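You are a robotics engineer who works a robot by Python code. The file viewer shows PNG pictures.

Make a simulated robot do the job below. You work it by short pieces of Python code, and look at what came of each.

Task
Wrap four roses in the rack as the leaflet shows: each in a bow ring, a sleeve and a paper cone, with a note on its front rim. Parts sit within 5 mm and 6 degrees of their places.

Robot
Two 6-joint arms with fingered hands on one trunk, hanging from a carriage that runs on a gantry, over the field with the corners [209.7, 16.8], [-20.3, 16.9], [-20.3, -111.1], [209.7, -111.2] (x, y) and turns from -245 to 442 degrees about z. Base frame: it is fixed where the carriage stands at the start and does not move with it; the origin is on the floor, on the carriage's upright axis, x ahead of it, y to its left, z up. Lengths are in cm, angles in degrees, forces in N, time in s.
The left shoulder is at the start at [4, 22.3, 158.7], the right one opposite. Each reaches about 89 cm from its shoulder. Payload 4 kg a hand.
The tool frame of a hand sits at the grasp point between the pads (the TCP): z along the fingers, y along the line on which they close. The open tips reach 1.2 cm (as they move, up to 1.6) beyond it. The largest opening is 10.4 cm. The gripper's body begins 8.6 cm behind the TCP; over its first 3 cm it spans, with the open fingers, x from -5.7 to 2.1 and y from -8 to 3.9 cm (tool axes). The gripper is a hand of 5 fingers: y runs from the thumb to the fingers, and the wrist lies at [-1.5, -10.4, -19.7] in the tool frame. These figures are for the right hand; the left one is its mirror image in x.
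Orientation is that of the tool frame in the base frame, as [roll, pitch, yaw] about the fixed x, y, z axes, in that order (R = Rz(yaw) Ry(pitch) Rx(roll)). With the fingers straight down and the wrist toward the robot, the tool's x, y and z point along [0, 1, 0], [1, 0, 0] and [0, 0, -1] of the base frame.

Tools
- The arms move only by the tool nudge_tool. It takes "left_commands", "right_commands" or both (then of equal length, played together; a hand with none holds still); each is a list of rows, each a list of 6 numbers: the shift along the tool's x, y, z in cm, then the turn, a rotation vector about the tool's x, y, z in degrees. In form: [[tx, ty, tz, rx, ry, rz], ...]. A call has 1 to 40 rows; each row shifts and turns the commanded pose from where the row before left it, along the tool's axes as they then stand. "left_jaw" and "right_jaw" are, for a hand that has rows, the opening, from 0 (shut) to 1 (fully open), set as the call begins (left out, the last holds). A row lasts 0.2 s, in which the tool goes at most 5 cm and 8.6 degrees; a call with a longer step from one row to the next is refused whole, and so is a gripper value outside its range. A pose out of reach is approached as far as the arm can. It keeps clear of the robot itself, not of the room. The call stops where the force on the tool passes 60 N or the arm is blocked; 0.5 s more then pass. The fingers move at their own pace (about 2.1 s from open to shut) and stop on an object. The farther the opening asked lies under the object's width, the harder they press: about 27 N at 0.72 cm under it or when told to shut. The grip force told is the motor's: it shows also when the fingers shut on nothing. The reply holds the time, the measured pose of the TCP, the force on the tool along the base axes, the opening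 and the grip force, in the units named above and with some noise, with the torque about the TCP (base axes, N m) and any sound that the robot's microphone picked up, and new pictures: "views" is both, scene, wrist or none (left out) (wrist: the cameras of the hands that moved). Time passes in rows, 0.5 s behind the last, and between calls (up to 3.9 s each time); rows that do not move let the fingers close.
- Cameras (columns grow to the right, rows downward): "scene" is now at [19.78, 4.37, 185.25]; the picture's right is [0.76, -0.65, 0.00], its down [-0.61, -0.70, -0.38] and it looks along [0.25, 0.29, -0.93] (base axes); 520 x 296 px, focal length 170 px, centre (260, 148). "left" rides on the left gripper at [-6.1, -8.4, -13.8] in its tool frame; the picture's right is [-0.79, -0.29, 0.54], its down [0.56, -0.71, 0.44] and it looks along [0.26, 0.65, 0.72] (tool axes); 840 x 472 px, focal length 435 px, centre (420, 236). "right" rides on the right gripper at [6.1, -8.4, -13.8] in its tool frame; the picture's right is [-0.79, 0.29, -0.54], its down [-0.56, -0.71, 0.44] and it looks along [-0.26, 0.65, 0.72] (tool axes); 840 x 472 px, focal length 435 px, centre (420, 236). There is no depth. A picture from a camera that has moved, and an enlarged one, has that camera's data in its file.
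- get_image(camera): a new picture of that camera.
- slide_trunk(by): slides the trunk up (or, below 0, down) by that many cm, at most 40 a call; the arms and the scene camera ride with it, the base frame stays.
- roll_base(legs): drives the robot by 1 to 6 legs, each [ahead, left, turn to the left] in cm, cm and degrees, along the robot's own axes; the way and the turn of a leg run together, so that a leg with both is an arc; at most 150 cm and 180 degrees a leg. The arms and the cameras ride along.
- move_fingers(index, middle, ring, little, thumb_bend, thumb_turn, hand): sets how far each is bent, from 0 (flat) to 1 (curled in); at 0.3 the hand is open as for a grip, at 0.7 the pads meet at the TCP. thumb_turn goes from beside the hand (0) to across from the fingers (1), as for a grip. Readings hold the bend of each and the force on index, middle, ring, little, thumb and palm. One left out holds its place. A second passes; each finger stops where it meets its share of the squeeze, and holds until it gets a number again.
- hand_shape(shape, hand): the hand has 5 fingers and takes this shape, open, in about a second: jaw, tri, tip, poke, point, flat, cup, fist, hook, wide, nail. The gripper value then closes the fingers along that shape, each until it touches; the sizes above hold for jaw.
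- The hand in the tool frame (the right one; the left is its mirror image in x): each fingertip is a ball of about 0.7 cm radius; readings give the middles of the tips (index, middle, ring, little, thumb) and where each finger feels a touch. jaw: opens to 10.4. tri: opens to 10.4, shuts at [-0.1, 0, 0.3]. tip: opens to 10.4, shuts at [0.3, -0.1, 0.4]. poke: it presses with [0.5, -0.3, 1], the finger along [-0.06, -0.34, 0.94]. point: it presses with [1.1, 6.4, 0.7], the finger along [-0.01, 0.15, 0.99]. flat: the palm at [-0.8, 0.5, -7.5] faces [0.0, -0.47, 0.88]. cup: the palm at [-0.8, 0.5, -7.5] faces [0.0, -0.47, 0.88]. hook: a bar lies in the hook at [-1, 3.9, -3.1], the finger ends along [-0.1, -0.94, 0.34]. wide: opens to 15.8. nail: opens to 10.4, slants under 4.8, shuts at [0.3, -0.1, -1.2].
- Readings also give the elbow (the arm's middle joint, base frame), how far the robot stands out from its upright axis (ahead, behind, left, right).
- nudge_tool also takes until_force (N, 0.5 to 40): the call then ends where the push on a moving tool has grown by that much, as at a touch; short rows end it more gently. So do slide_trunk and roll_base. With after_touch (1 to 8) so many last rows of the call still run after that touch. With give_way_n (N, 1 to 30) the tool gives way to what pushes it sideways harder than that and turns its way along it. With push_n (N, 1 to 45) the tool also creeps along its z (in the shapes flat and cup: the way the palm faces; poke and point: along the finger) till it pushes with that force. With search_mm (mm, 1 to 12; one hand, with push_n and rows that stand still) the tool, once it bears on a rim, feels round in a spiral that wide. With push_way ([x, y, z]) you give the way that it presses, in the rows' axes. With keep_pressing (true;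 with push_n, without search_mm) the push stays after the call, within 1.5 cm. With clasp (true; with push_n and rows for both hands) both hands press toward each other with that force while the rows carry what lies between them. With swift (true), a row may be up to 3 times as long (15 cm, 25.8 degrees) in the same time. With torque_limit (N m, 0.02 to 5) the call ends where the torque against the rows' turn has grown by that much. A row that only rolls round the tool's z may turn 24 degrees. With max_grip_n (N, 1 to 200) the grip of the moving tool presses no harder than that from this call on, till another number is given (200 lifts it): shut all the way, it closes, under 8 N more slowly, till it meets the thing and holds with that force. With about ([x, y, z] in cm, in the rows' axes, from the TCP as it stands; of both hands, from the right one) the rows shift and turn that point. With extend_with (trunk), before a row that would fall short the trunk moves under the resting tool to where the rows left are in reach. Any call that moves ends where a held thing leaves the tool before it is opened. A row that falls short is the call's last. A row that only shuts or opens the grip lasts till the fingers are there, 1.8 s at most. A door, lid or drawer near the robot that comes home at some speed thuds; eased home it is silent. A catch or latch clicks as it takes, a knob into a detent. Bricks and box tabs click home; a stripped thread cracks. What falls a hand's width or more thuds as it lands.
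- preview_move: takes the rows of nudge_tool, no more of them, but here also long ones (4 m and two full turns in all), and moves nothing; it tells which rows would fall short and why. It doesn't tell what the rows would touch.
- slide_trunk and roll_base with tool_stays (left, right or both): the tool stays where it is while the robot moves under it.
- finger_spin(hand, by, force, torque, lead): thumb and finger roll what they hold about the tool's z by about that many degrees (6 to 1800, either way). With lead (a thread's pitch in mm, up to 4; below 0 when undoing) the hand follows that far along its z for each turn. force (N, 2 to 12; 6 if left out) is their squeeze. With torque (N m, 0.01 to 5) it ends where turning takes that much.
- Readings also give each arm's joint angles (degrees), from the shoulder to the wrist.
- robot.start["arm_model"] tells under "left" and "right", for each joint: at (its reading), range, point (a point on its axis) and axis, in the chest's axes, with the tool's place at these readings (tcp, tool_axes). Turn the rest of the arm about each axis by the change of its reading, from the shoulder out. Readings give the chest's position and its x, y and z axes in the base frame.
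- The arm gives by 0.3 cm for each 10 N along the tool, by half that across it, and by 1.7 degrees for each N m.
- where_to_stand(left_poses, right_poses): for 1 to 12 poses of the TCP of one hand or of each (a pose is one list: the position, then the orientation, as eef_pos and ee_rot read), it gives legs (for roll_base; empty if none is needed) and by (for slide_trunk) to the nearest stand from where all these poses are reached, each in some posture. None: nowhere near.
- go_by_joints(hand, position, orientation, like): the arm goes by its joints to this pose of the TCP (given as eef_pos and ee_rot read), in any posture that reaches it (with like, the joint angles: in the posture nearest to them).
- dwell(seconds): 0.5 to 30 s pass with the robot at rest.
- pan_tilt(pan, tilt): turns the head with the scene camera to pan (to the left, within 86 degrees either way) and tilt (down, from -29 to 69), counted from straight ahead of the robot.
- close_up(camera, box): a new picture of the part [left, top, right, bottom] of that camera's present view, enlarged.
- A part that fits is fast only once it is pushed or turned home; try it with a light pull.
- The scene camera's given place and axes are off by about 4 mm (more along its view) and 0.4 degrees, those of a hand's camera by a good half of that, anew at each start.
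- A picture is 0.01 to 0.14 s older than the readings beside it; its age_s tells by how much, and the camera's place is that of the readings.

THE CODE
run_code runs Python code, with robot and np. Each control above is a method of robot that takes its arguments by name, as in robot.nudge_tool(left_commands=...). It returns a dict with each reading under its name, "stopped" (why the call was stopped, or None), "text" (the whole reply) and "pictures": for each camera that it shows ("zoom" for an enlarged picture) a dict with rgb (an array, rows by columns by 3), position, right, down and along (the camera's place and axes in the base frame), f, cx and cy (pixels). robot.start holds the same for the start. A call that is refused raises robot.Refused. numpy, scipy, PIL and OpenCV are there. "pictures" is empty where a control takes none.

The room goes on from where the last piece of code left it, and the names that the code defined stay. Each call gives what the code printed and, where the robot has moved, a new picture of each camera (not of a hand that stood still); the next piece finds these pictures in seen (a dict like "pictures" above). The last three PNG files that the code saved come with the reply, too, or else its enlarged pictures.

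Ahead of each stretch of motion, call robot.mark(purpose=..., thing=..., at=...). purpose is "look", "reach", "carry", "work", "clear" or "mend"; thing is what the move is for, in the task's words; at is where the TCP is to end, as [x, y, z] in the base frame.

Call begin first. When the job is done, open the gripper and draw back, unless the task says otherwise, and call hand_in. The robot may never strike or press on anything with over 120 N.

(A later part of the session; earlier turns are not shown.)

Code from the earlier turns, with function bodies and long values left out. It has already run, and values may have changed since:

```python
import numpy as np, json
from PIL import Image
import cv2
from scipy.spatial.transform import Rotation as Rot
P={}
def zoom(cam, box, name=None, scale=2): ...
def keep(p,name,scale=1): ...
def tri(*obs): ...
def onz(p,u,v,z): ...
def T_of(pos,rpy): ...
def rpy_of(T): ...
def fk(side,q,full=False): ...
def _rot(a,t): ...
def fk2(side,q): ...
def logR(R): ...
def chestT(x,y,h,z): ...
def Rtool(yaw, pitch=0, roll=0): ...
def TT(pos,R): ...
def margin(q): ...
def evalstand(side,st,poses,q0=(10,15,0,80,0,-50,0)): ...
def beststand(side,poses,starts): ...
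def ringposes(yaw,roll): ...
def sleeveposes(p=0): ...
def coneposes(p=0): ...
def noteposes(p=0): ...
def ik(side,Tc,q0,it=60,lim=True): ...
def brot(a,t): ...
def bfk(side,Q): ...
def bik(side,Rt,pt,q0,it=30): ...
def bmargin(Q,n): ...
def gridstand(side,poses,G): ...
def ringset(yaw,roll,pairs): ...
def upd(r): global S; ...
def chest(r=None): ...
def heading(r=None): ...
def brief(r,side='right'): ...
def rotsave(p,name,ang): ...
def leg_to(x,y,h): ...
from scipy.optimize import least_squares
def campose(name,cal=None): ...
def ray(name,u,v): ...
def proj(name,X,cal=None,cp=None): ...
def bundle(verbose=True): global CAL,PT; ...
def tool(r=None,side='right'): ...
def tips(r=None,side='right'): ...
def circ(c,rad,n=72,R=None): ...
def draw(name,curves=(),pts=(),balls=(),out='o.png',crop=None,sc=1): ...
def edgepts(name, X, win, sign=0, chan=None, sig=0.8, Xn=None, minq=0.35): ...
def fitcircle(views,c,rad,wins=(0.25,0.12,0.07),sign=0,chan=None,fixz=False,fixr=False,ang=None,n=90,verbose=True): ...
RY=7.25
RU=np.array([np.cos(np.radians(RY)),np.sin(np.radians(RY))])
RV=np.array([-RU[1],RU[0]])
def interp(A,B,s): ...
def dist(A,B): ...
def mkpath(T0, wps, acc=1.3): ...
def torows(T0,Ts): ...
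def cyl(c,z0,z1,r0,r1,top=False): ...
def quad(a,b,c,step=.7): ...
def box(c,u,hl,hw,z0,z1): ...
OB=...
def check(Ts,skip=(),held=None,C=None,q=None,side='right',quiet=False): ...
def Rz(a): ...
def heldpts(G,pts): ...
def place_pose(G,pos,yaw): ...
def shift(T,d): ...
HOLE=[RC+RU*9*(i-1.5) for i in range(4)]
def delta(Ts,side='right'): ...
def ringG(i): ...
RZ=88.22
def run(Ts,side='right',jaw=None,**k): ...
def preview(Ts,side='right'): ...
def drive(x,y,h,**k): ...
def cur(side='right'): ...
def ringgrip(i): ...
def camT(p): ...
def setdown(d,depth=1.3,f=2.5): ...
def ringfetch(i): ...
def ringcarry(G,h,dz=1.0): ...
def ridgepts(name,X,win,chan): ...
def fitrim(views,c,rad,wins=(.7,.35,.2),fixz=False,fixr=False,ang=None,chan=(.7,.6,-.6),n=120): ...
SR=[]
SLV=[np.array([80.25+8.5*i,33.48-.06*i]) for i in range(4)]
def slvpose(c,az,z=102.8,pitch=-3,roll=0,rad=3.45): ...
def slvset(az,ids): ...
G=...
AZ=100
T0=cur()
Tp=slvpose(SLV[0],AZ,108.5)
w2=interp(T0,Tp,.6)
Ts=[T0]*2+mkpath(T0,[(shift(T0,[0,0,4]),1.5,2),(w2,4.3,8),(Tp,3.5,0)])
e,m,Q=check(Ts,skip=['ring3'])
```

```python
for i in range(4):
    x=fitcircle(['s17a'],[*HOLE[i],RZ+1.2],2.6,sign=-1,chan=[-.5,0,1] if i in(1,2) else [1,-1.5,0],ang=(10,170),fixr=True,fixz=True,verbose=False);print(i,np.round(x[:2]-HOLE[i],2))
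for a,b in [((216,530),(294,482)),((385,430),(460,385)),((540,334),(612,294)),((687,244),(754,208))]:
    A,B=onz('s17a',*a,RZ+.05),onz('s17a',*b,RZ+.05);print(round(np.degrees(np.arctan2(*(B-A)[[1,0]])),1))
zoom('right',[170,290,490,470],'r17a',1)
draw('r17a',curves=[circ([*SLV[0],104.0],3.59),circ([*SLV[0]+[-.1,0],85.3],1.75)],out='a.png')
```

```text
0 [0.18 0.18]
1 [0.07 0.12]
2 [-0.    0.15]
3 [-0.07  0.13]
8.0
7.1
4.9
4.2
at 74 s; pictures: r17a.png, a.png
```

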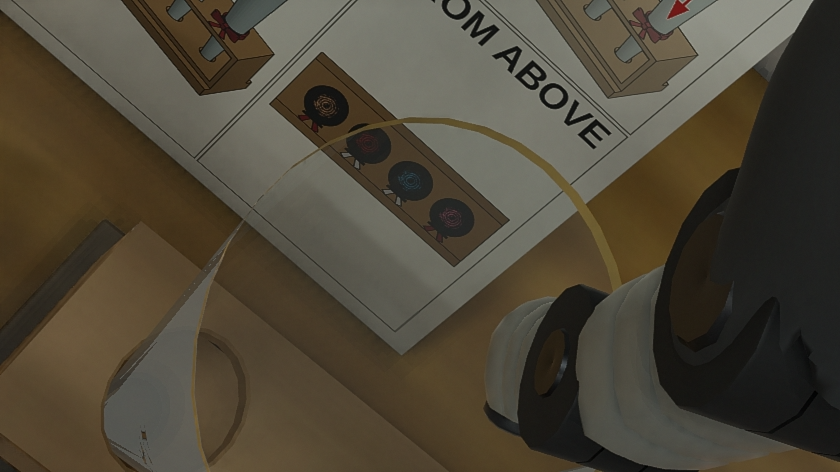

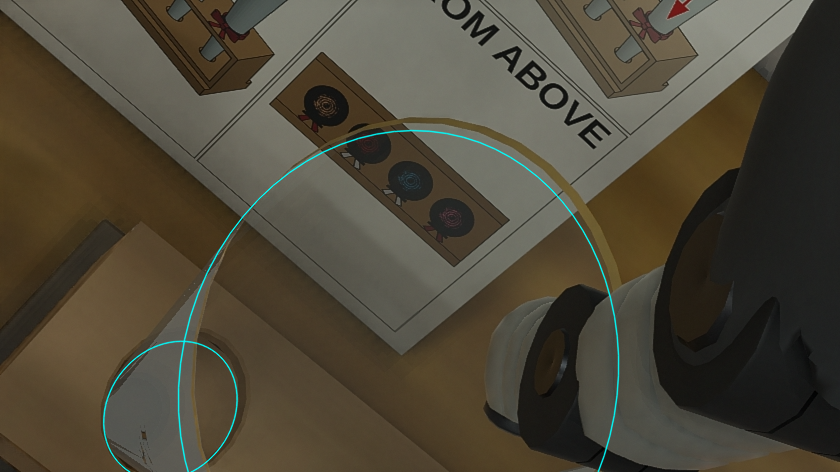

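```python
x=fitrim(['r17a'],[*SLV[0],104.0],3.59,wins=(.4,.2,.12),fixr=True,fixz=True,ang=(70,230),chan=(.5,.5,-1))
x=fitrim(['r17a','s16a','s0e','s1e','l0a'],[*SLV[0],104.0],3.59,wins=(.4,.2,.12),ang=(70,230),chan=(.6,.5,-.8))
Tg=slvpose(SLV[0]+[.05,.1],AZ,102.8)
r=run(mkpath(cur(),[(Tg,1.0,0)]),jaw=0.22);print(r['right_fingertips'],np.round(tips()[[0,1,4]],2))
zoom('right',[230,190,570,470],'r18a',1)
```

```text
['r17a'] [ 80.28  33.73 104.     3.59] [96] 0.2
['r17a', 's16a', 's0e', 's1e', 'l0a'] [ 80.35  33.49 103.96   3.61] [47, 82, 81, 78, 99] 0.53
t 75.4 stop None pos [79.68, 36.94, 102.68] rot [-177.2, 0.0, -169.9] F [0.6, -1.3, -0.5] w 2.31 g 0.1 ff [0.0, 0.0, 0.1, 0.0, 0.0, 0.1] chest [46.42, -40.18, 141.92] 109.97
   err [-0.02 -0.04 -0.12] [0.2 0.  0.1]
[[0.71, 1.86, 0.37], [-0.99, 1.75, 0.44], [-2.61, -0.69, -5.46], [-4.16, -0.96, -6.02], [0.07, -1.88, 0.36]] [[ 78.66  38.63 102.22]
 [ 80.35  38.81 102.16]
 [ 79.94  35.06 102.41]]
at 75 s; pictures: scene, right, r18a.png
```

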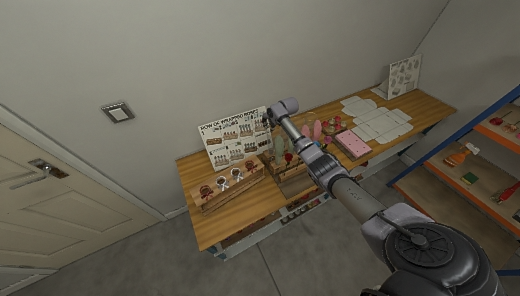

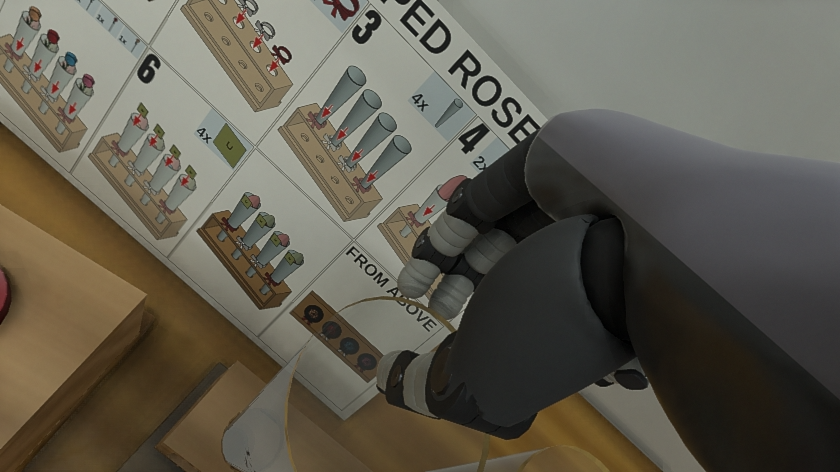

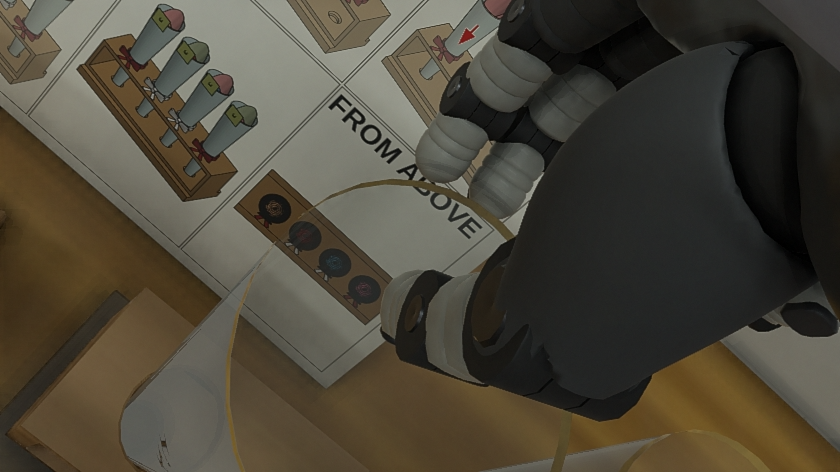

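```python
r=run([cur()]*4,jaw=0.0,max_grip_n=7);print(r['right_fingertips'],r['right_touch'],r['right_mean force'])
zoom('right',[190,230,570,470],'r19a',1)
x=fitrim(['r18a'],[*SLV[0],104.0],3.59,wins=(.4,.2,.12),fixr=True,fixz=True,ang=(70,250),chan=(.5,.5,-1))
x=fitrim(['r19a'],[*SLV[0],104.0],3.59,wins=(.4,.2,.12),fixr=True,fixz=True,ang=(70,250),chan=(.5,.5,-1))
zoom('scene',[250,110,336,185],'s19a',2)
```

```text
t 77.5 stop None pos [79.69, 36.96, 102.71] rot [-177.2, 0.1, -169.9] F [0.1, 0.1, -0.3] w 0.0 g 7.0 ff [2.9, 3.6, 0.1, 0.0, 6.5, 0.0] chest [46.42, -40.18, 141.92] 109.97
   err [-0.01 -0.02 -0.09] [ 0.2 -0.1  0.1]
[[0.63, 0.82, 0.49], [-0.97, 0.4, 0.38], [-2.6, -0.72, -6.25], [-4.21, -0.89, -6.71], [-0.01, -0.54, 0.3]] [[0.5, 0.28, 0.47], [-0.76, -0.15, 0.44], None, None, [-0.08, 0.05, 0.31]] [0.06, -0.01, 0.0]
['r18a'] [ 80.31  33.69 104.     3.59] [91] 0.19
['r19a'] [ 80.23  33.37 104.     3.59] [68] 1.2
at 77 s; pictures: scene, right, r19a.png, s19a.png
```

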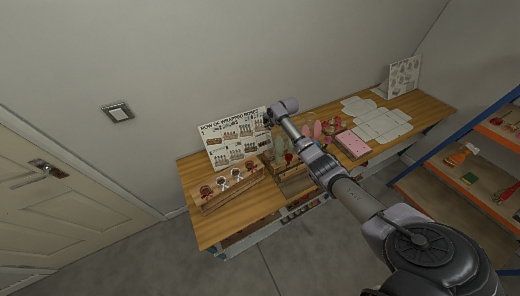

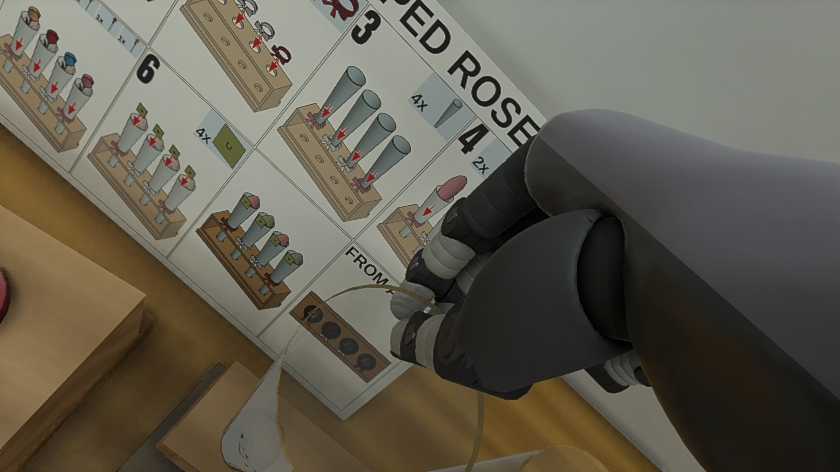

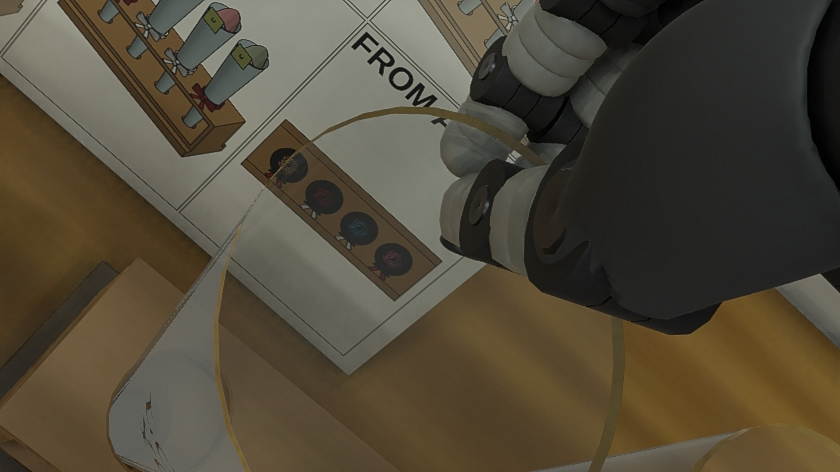

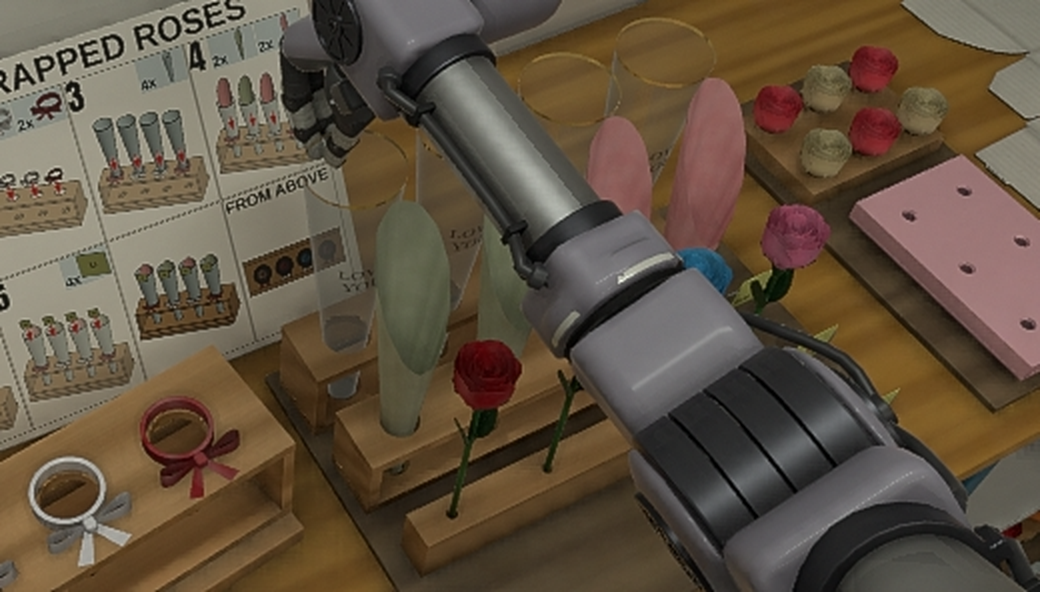

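```python
zoom('scene',[266,118,310,170],'s19b',2)
pts=[(218,340),(230,420),(226,260),(300,152),(350,119),(415,110),(470,124),(618,330),(614,400),(597,465)]
def fitpts(obs,c,rad,fixr=True,fixz=False,R=None):
    def res(x):
        C=circ(x[:3],rad if fixr else x[3],720,R);o=[]
        for v,pp in obs:
            uv=proj(v,C);px=P[v]['f']/np.linalg.norm(campose(v)[0]-x[:3])
            for p in pp:
                j=np.linalg.norm(uv[:-1]-p,axis=1).argmin();t=uv[j+1]-uv[j];t/=np.linalg.norm(t);d=p-uv[j];o.append((d[0]*t[1]-d[1]*t[0])/px)
        return np.r_[o,(x[2]-c[2])*(100 if fixz else .01),(x[3]-rad)*.01]
    s=least_squares(res,np.r_[c,rad]);print(np.round(s.x,2),np.round(s.fun[:-2],2));return s.x
x=fitpts([('r19a',np.array(pts))],[*SLV[0],104.],3.59);x2=fitpts([('r19a',np.array(pts))],[*SLV[0],104.],3.59,fixz=True)
draw('s19b',curves=[circ([*SLV[0],104.0],3.59)],out='a.png')
```

```text
[ 79.85  33.9  103.99   3.59] [ 0.02  0.04 -0.06  0.01 -0.04  0.    0.06 -0.02  0.01 -0.02]
[ 79.84  33.9  104.     3.59] [ 0.02  0.04 -0.06  0.01 -0.04  0.    0.06 -0.02  0.01 -0.02]
at 77 s; pictures: s19b.png, a.png
```

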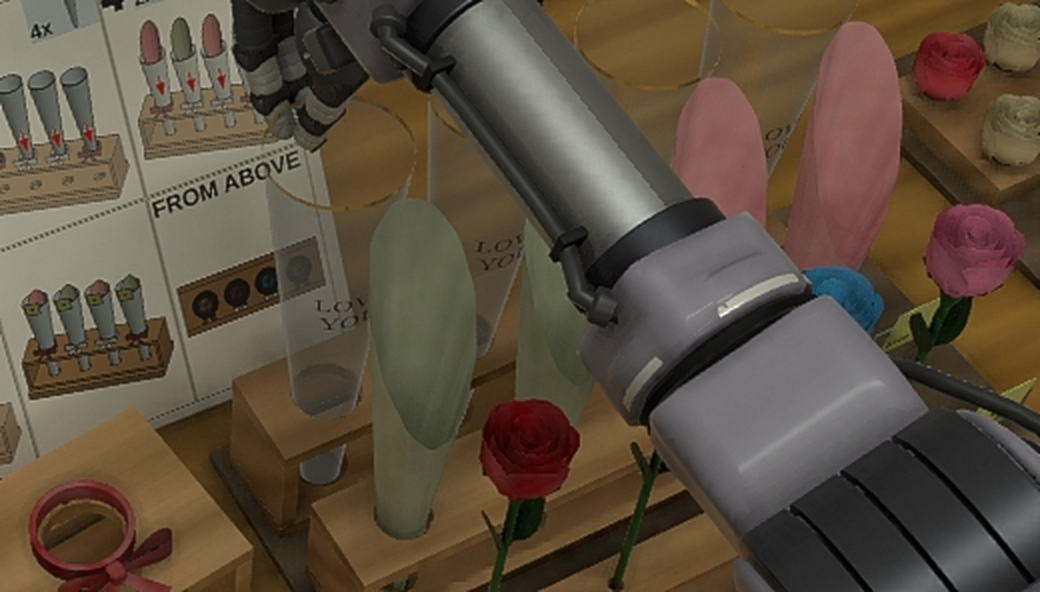

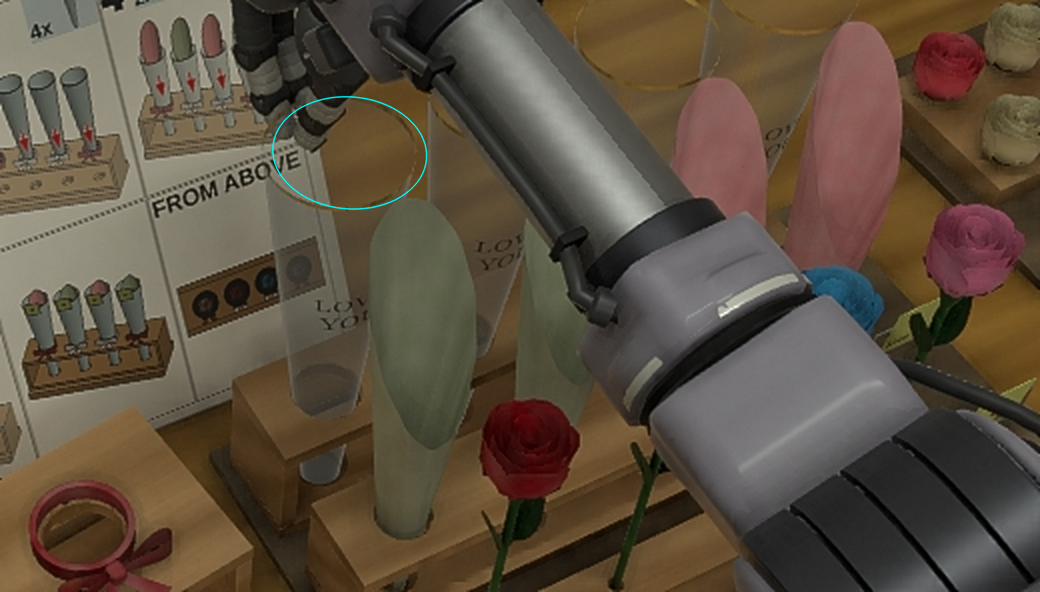

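```python
SL=[(0,0,-d,3.6-0.102*d) for d in (1,4,8,12,16,20,23,26)]
Ts0=TT([79.9,33.8,104],Rz(-4));Gs=np.linalg.inv(tool())@Ts0
def slvcarry(G,h,zrim=118.2):
    T0=cur();Te=place_pose(G,[*HOLE[h],zrim],RY)
    w1=shift(T0,[.1,-.1,12]);w2=shift(interp(T0,Te,.3),[0,0,0]);w2[2,3]=Te[2,3]+.3
    return mkpath(T0,[(shift(T0,[.1,-.1,3]),1.3,1),(w1,2.6,2.5),(w2,3.2,6),(Te,3.6,0)],acc=.8)
Ts=slvcarry(Gs,0);e,m,Q=check(Ts,skip=['slv0'],held=heldpts(Gs,SL));preview(Ts)
if e<.05 and m>3:
    robot.mark(purpose='carry',thing='sleeve',at=shift(Ts[-1],[0,0,-14])[:3,3].tolist())
    r=run(Ts);print(r['right_fingertips'],r['right_touch'])
    del OB['slv0']
    zoom('right',[130,230,530,470],'r20a',1)
    zoom('scene',[160,115,260,215],'s20a',2)
```

```text
rows 21 ikerr 0.01 margin 7 maxstep 5.0 qend [50.0, -16.0, 0.0, 73.0, -15.0, -88.0, 4.0] near [((-1.0, 0, 5), ('held', 'slvstand')), ((1.6, 0, 0), ('held', 'cone0')), ((1.7, 0, 0), ('held', 'slv1')), ((1.9, 18, 7), ('held', 'ring0'))]
every row is in reach
right fingertips at the last pose, as now bent (base frame): [[35.3, 29.4, 116.4], [36.9, 29.6, 116.4], [38.7, 29.5, 123.1], [40.3, 29.9, 123.6], [36.3, 28.4, 116.6]]
t 82.1 stop None pos [36.17, 28.86, 116.86] rot [-177.4, 0.0, -158.8] F [-0.1, 0.3, -0.8] w 0.0 g 6.9 ff [3.3, 3.1, 0.0, 0.0, 6.3, 0.1] chest [46.42, -40.18, 141.92] 109.97
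   err [-0.02 -0.08 -0.05] [ 0.2  0.2 -0.1]
[[0.57, 0.72, 0.41], [-0.97, 0.4, 0.38], [-2.66, -0.41, -6.64], [-4.32, -0.71, -7.1], [-0.01, -0.54, 0.3]] [[0.44, 0.17, 0.29], [-0.76, -0.11, 0.41], None, None, [-0.15, 0.04, 0.28]]
at 82 s; pictures: scene, right, r20a.png, s20a.png
```

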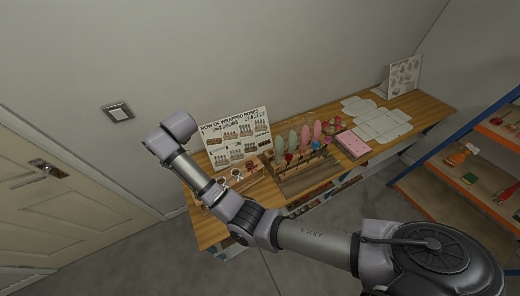

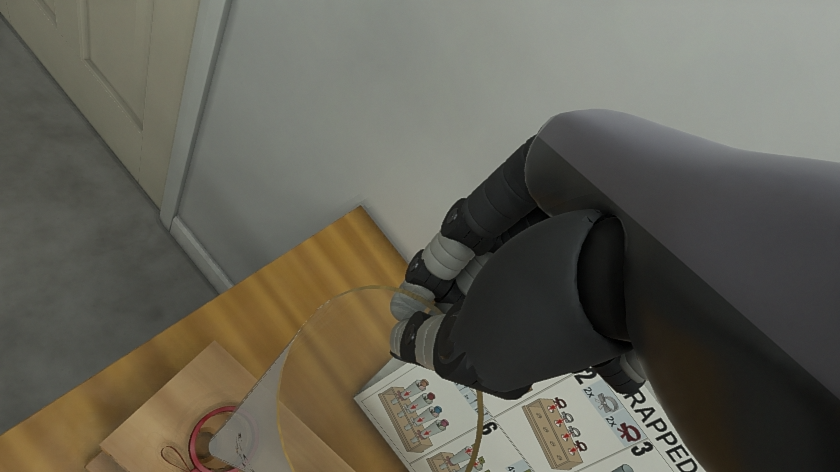

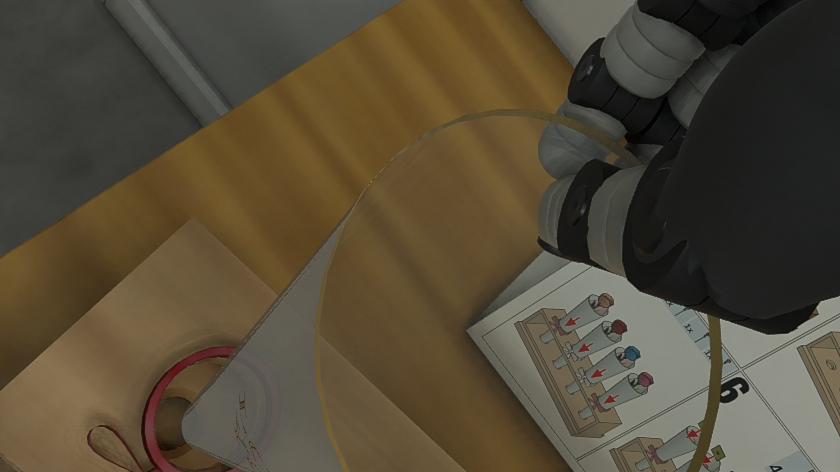

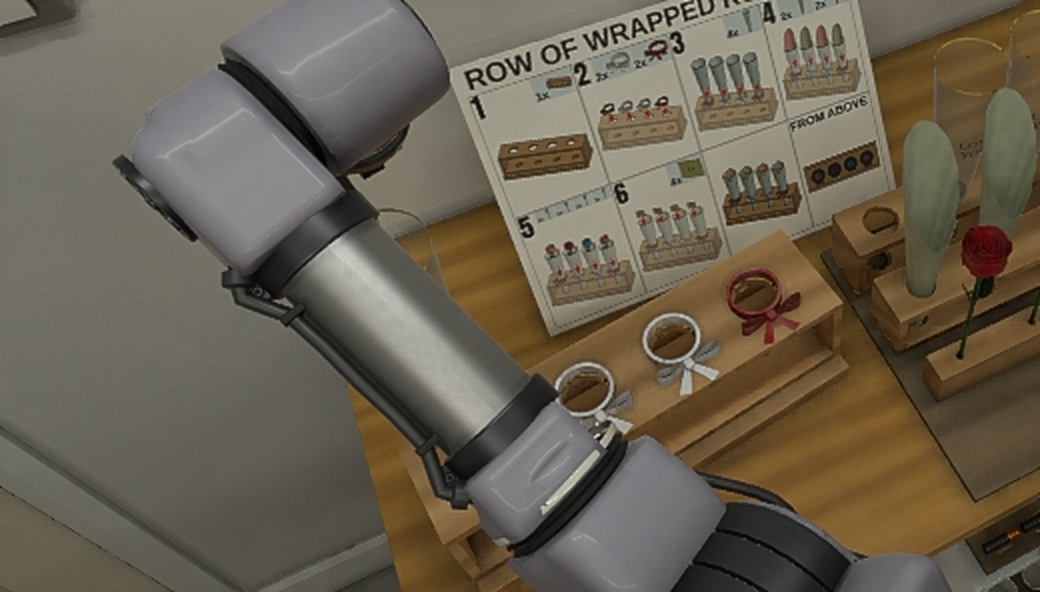

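```python
zoom('right',[165,372,305,472],'r20b',1)
T=tool()@Gs;print(np.round(T[:3,3],2))
x=fitrim(['r20a'],T[:3,3],3.59,wins=(.4,.2,.12),fixr=True,fixz=True,ang=(70,380),chan=(.5,.5,-1))
draw('r20b',curves=[circ([*HOLE[0],RZ],2.1),circ([*HOLE[0],RZ+1.2],2.6),circ([*HOLE[0],91.5],.9),circ([*HOLE[0],80],1.4)],out='a.png')
draw('r20a',curves=[circ(x[:3],x[3])],out='b.png')
```

```text
[ 36.99  25.8  118.14]
['r20a'] [ 36.86  26.02 118.14   3.59] [62] 0.35
at 82 s; pictures: r20b.png, a.png, b.png
```

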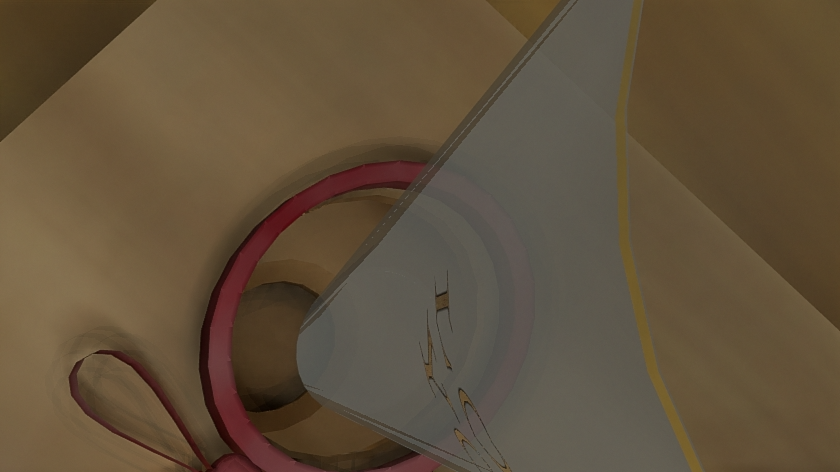

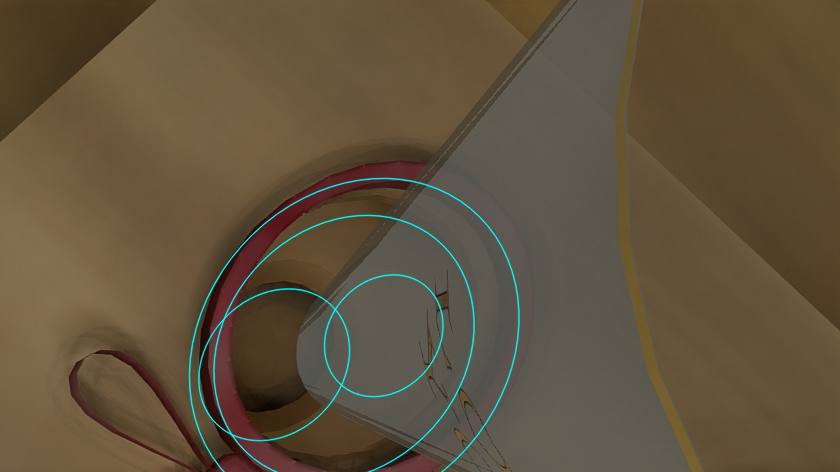

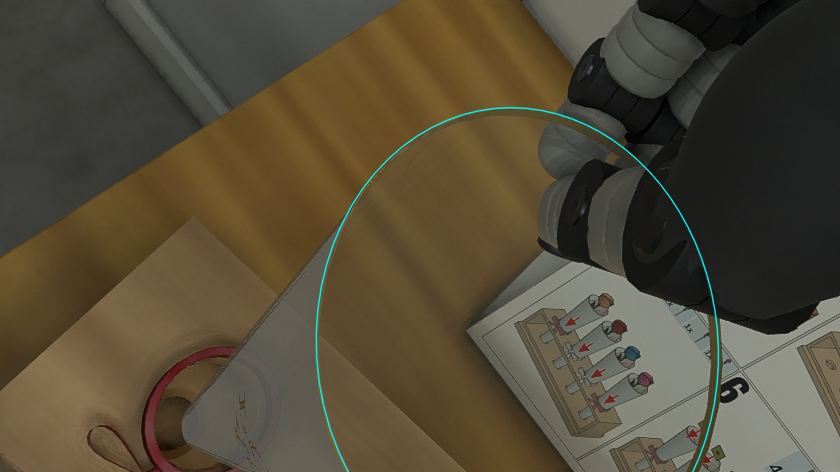

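```python
print('bottom',onz('r20b',357,347,91.4),'lower hole',onz('r20b',283,347,79.5),onz('r20b',283,347,80.5),'ring',onz('r20b',373,316,RZ+1.2),HOLE[0])
for u,v in [(621,125),(623,245),(651,375)]:
    p=onz('r20b',u,v,x[2])[:2]-x[:2];print(np.degrees(np.arctan2(p[1],p[0]))%360,np.linalg.norm(p))
def unwrap(name,top,bot,az=(200,340),d=(8,17),k=6):
    top=np.array(top,float);ax=np.array(bot,float)-top;ax/=np.linalg.norm(ax)
    e1=np.array([1,0,0.])-ax*ax[0];e1/=np.linalg.norm(e1);e2=np.cross(-ax,e1)
    A,D=np.meshgrid(np.radians(np.arange(az[0],az[1],1/k)),np.arange(d[0],d[1],1/30));r=3.59-0.1005*D
    X=top+D[...,None]*ax+r[...,None]*(np.cos(A)[...,None]*e1+np.sin(A)[...,None]*e2);uv=proj(name,X)-.5
    im=cv2.remap(P[name]['rgb'],uv[...,0].astype('f4'),uv[...,1].astype('f4'),cv2.INTER_CUBIC)
    for a in range(az[0],az[1],10):
        u=int((a-az[0])*k);cv2.line(im,(u,0),(u,12),(0,255,255),1);cv2.putText(im,str(a),(u+2,24),0,.4,(0,255,255),1)
    cv2.putText(im,name,(2,im.shape[0]-5),0,.5,(255,255,0),1)
    return im
ims=[unwrap('s16a',[*SLV[1],104],[*SLV[1]-[.1,0],78]),unwrap('r2',[*SLV[1],104],[*SLV[1]-[.1,0],78]),unwrap('r2',[*SLV[2],104],[*SLV[2]-[.1,0],78]),unwrap('s19b',[79.8,33.65,104],[80.25,33.4,78]),unwrap('r20b',x[:3],onz('r20b',357,347,91.4))]
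Image.fromarray(np.clip(np.vstack(ims)*1.5,0,255).astype('u1')).save('a.png')
```

```text
bottom [36.86 25.5  91.4 ] lower hole [36.89 26.23 79.5 ] [36.82 26.1  80.5 ] ring [36.82 26.26 89.42] [37.00793318 25.88631392]
229.56418858483983 3.579340010449554
239.81446712391963 3.60290097323115
251.11308576360238 3.619215060826814
at 82 s; pictures: a.png
```

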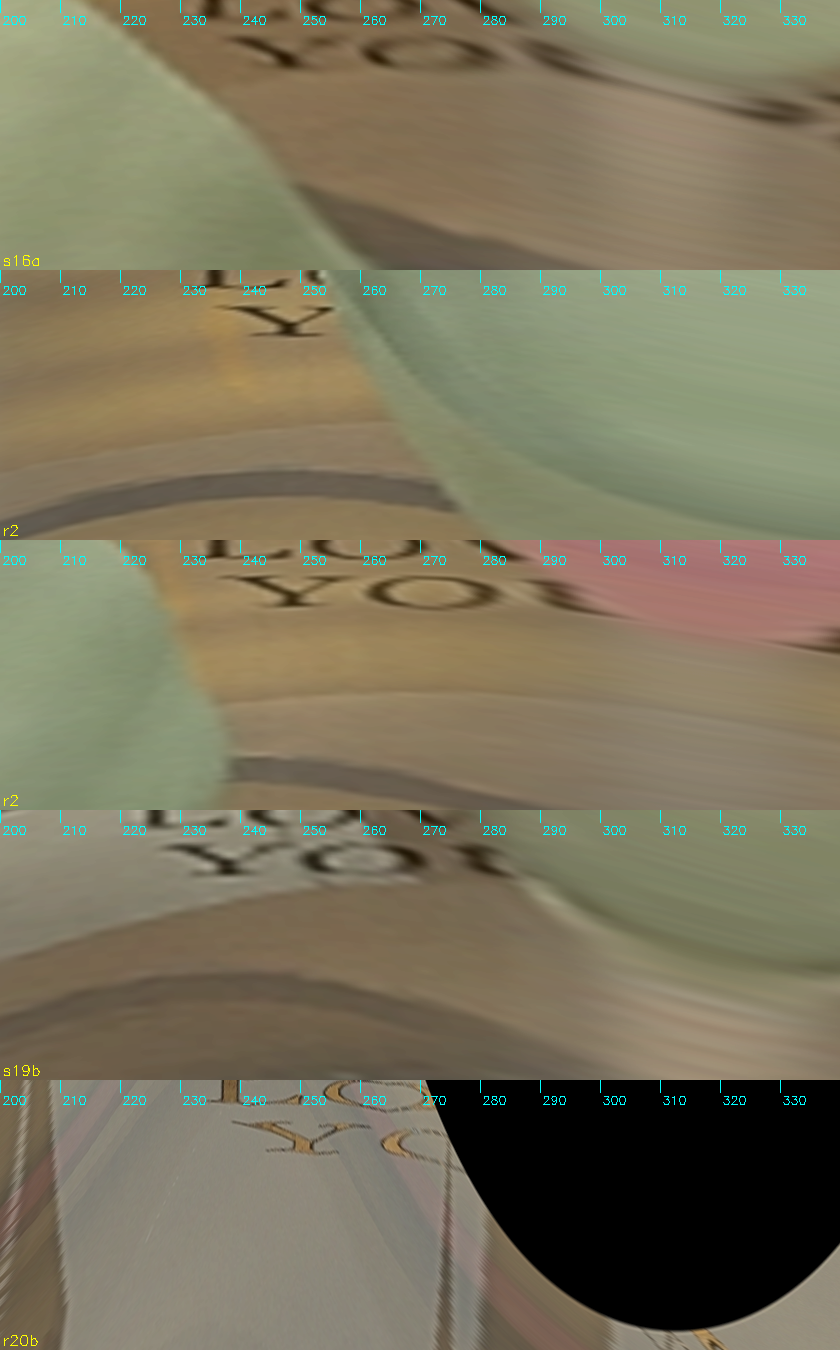

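```python
def about(T,c,rv):
    R=Rot.from_rotvec(np.radians(rv)).as_matrix();c=np.array(c,float);return TT(c+R@(T[:3,3]-c),R@T[:3,:3])
T0=cur();c=np.array([*HOLE[0],118.14]);T1=about(about(T0,c,[1.3,0,0]),c,[0,0,6.5]);T1=shift(T1,[.05,.02,0])
Ts=mkpath(T0,[(shift(T1,[0,0,-2.5]),1.2,1.2),(shift(T1,[0,0,-9]),1.8,0)],acc=.8);check(Ts)
r=run(Ts)
zoom('right',[165,372,305,472],'r21b',1)
zoom('scene',[175,160,245,215],'s21a',2)
```

```text
rows 8 ikerr 0.01 margin 7 maxstep 2.0 qend [42.0, -15.0, 0.0, 69.0, -11.0, -76.0, -2.0] near []
t 84.1 stop None pos [35.92, 28.8, 107.91] rot [-178.5, 0.5, -152.4] F [-0.1, -0.3, -0.3] w 0.0 g 6.9 ff [3.2, 3.1, 0.0, 0.0, 6.3, 0.1] chest [46.42, -40.18, 141.92] 109.97
   err [ 0.03 -0.08 -0.07] [ 0.   0.1 -0.2]
at 84 s; pictures: scene, right, r21b.png, s21a.png
```

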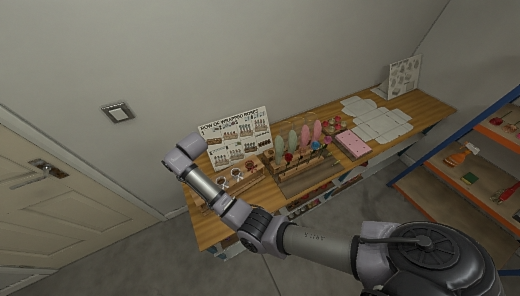

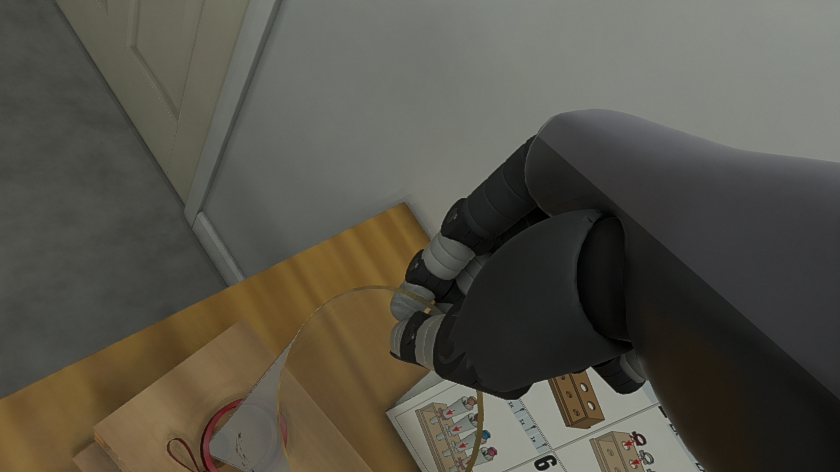

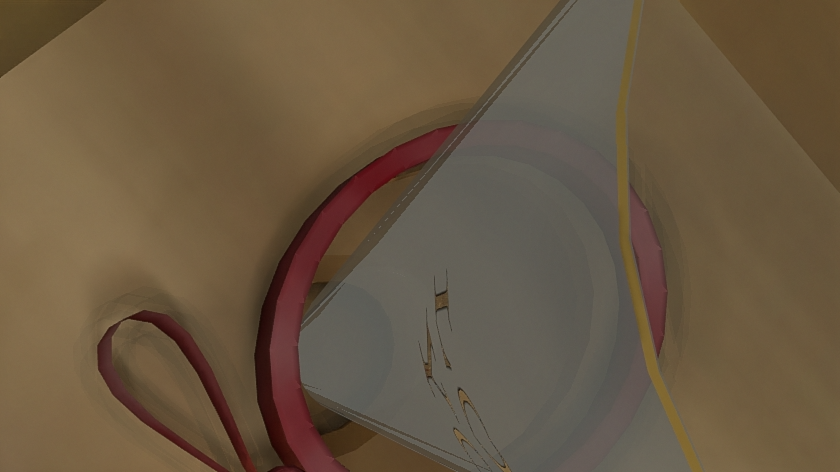

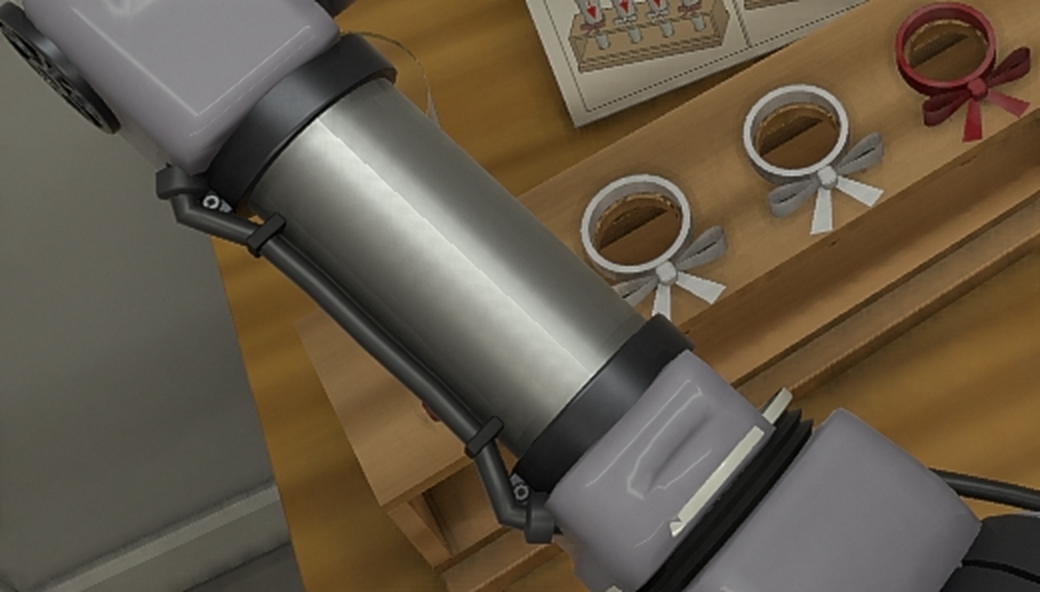

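```python
T0=cur();r=run(mkpath(T0,[(shift(T0,[0,0,-6]),.5,0)]),until_force=2.0);print(r['right_fingertips'],r['right_touch'],r['right_ft_torque'])
zoom('right',[165,352,335,472],'r22b',1)
```

```text
t 86.7 stop stopped in row 11 (right hand): the force on the tool changed by as much as was asked; the commanded pose now lies on the row's line, as far along as the tool got pos [35.87, 28.95, 103.9] rot [-178.5, 0.4, -152.4] F [0.1, 0.4, 1.2] w 0.0 g 7.2 ff [3.1, 3.3, 0.0, 0.0, 6.5, 0.0] chest [46.42, -40.17, 141.92] 109.97
[[0.57, 0.72, 0.41], [-1.03, 0.26, 0.44], [-2.66, -0.41, -6.64], [-4.32, -0.71, -7.1], [0.0, -0.56, 0.32]] [[0.47, 0.21, 0.35], [-0.84, -0.09, 0.38], None, None, [-0.24, -0.01, 0.31]] [0.01, -0.03, 0.01]
at 87 s; pictures: scene, right, r22b.png
```

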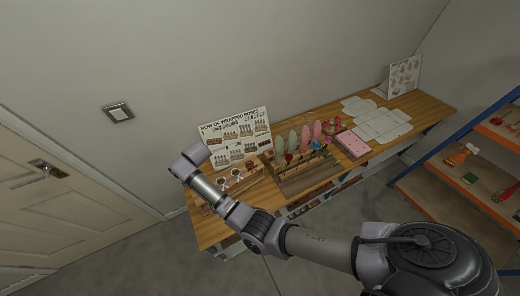

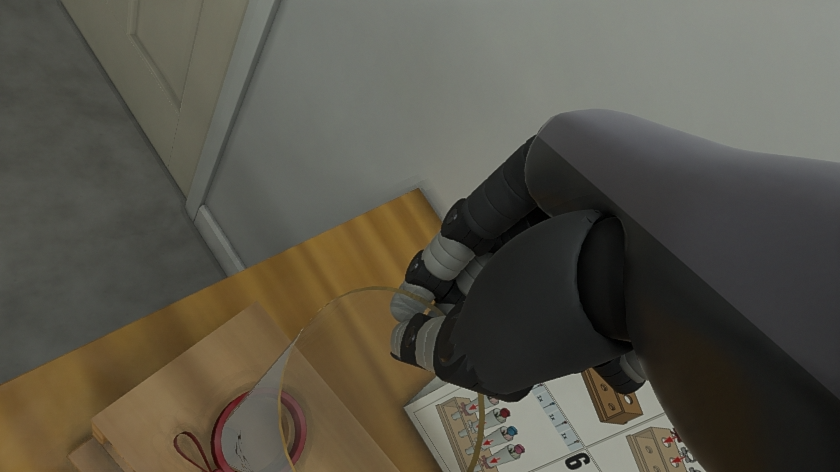

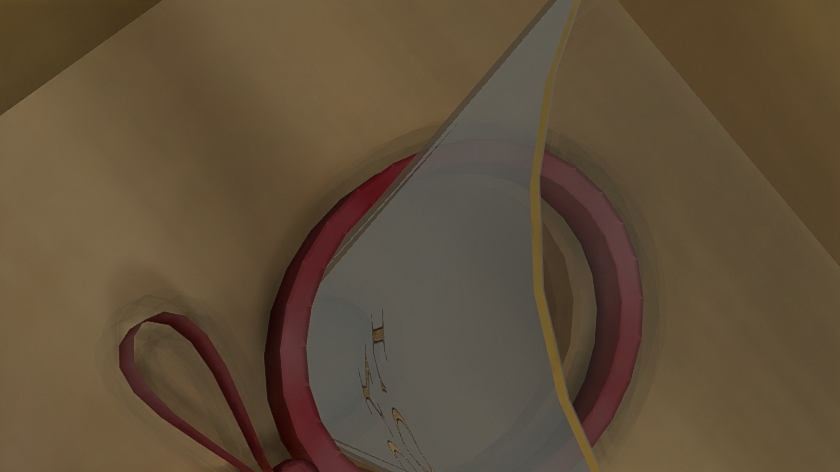

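```python
GS=np.linalg.inv(tool())@TT([*HOLE[0],105.2],Rz(RY));print(np.round(GS,2))
OB['rs0']=cyl(HOLE[0],88,105.3,1.9,3.6)
def slvfetch(i,dx=0):
    T0=cur();Tg=shift(place_pose(GS,[*SLV[i],104.0],-.5),[-dx,0,0])
    w1=shift(T0,[0,0,5]);w2=shift(Tg,[0,0,6.5])
    return [T0]*2+mkpath(T0,[(w1,1.6,2.2),(w2,4.3,3),(Tg if dx==0 else shift(Tg,[0,0,5]),1.3,0)])
Ts=slvfetch(1);e,m,Q=check(Ts)
if e<.05 and m>3:
    robot.mark(purpose='reach',thing='sleeve',at=Ts[-1][:3,3].tolist())
    r=run(Ts,jaw=0.22)
    zoom('right',[190,230,570,470],'r23a',1)
    x=fitrim(['r23a'],[*SLV[1],104.0],3.59,wins=(.4,.2,.12),fixr=True,fixz=True,ang=(70,250),chan=(.5,.5,-1))
    zoom('scene',[172,140,262,215],'s23a',2)
```

```text
[[-0.94 -0.35 -0.01  0.4 ]
 [-0.35  0.94 -0.03 -3.28]
 [ 0.02 -0.02 -1.   -1.22]
 [ 0.    0.    0.    1.  ]]
rows 22 ikerr 0.01 margin 9 maxstep 8.0 qend [46.0, 41.0, 0.0, 39.0, 46.0, -62.0, -35.0] near []
t 92.6 stop None pos [88.01, 36.73, 102.89] rot [-178.5, 0.4, -159.6] F [-0.7, -1.0, 0.3] w 2.18 g 0.0 ff [0.0, 0.0, 0.0, 0.1, 0.1, 0.0] chest [46.42, -40.18, 141.92] 109.97
   err [-0.03  0.12  0.19] [-0.  -0.   0.6]
['r23a'] [ 88.86  33.67 104.     3.59] [95] 0.24
at 93 s; pictures: scene, right, r23a.png, s23a.png
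```

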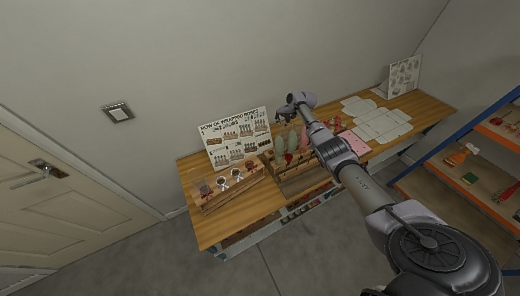

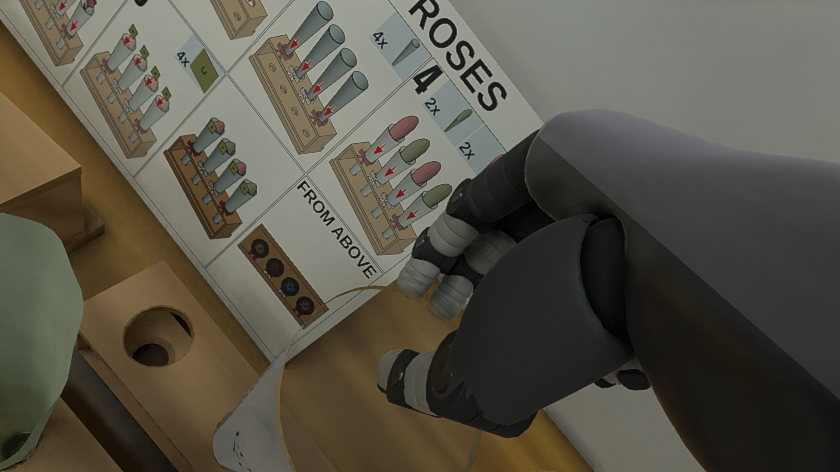

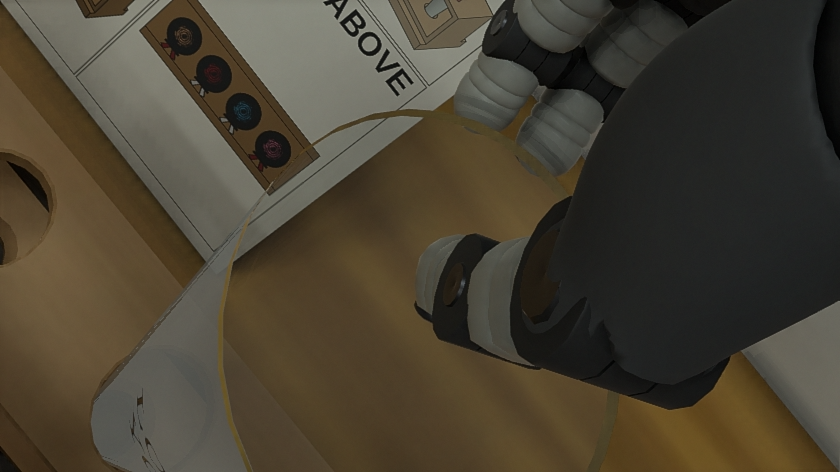

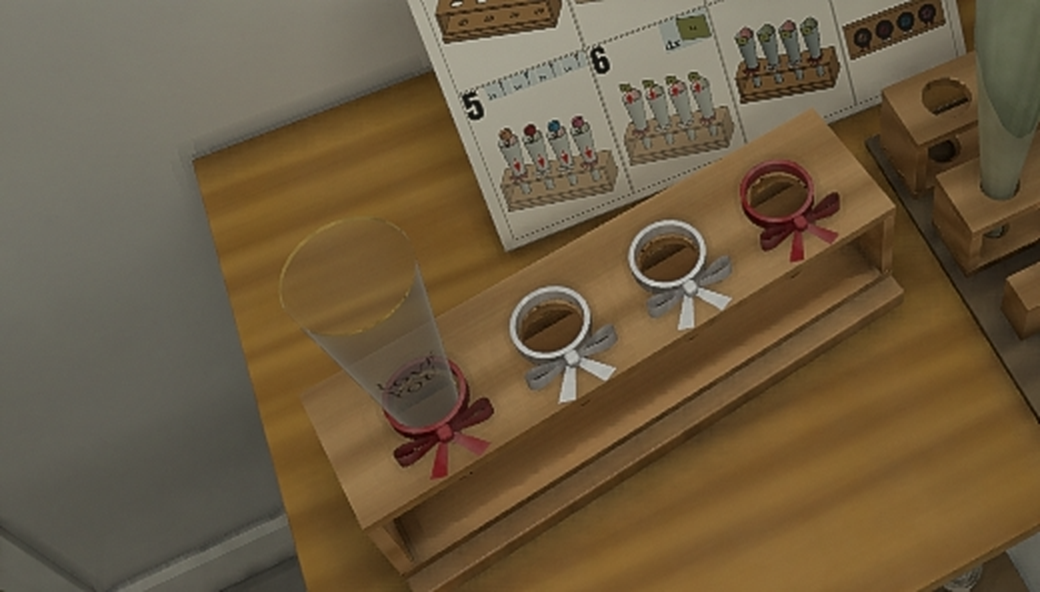

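```python
x=fitrim(['s23a'],[*HOLE[0],105.2],3.59,fixr=True,fixz=True);print(x[:2]-HOLE[0])
x1=fitrim(['s23a'],[*HOLE[0],105.2],3.59,fixr=True)
zoom('scene',[190,150,222,200],'s23b',2)
Image.fromarray(np.clip(unwrap('s23b',x[:3],[*HOLE[0],78.4],d=(6,12))*1.5,0,255).astype('u1')).save('a.png')
r=run([cur()]*4,jaw=0.0,max_grip_n=7);print(r['right_fingertips'],r['right_touch'],r['right_mean force'])
zoom('right',[190,230,570,470],'r24a',1)
x=fitrim(['r24a'],[88.86,33.67,104.0],3.59,wins=(.5,.2,.12),fixr=True,fixz=True,ang=(90,250),chan=(.5,.5,-1))
```

```text
['s23a'] [ 37.05  25.97 105.2    3.59] [77] 0.35
[0.04205618 0.08097858]
['s23a'] [ 37.    26.21 104.85   3.59] [76] 0.39
t 94.5 stop None pos [88.03, 36.74, 102.93] rot [-178.4, 0.5, -159.6] F [-0.1, -0.2, -0.3] w 0.0 g 7.0 ff [3.0, 3.6, 0.0, 0.0, 6.4, 0.0] chest [46.42, -40.18, 141.92] 109.97
   err [-0.01  0.13  0.23] [-0.1 -0.1  0.5]
[[0.6, 0.68, 0.36], [-0.91, 0.43, 0.36], [-2.54, -0.72, -6.12], [-4.22, -1.01, -6.55], [0.02, -0.53, 0.34]] [[0.54, 0.19, 0.33], [-0.83, -0.06, 0.44], None, None, [-0.17, -0.04, 0.29]] [-0.02, 0.07, 0.04]
['r24a'] [ 88.87  33.7  104.     3.59] [94] 0.17
at 95 s; pictures: scene, right, s23b.png, a.png, r24a.png
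```

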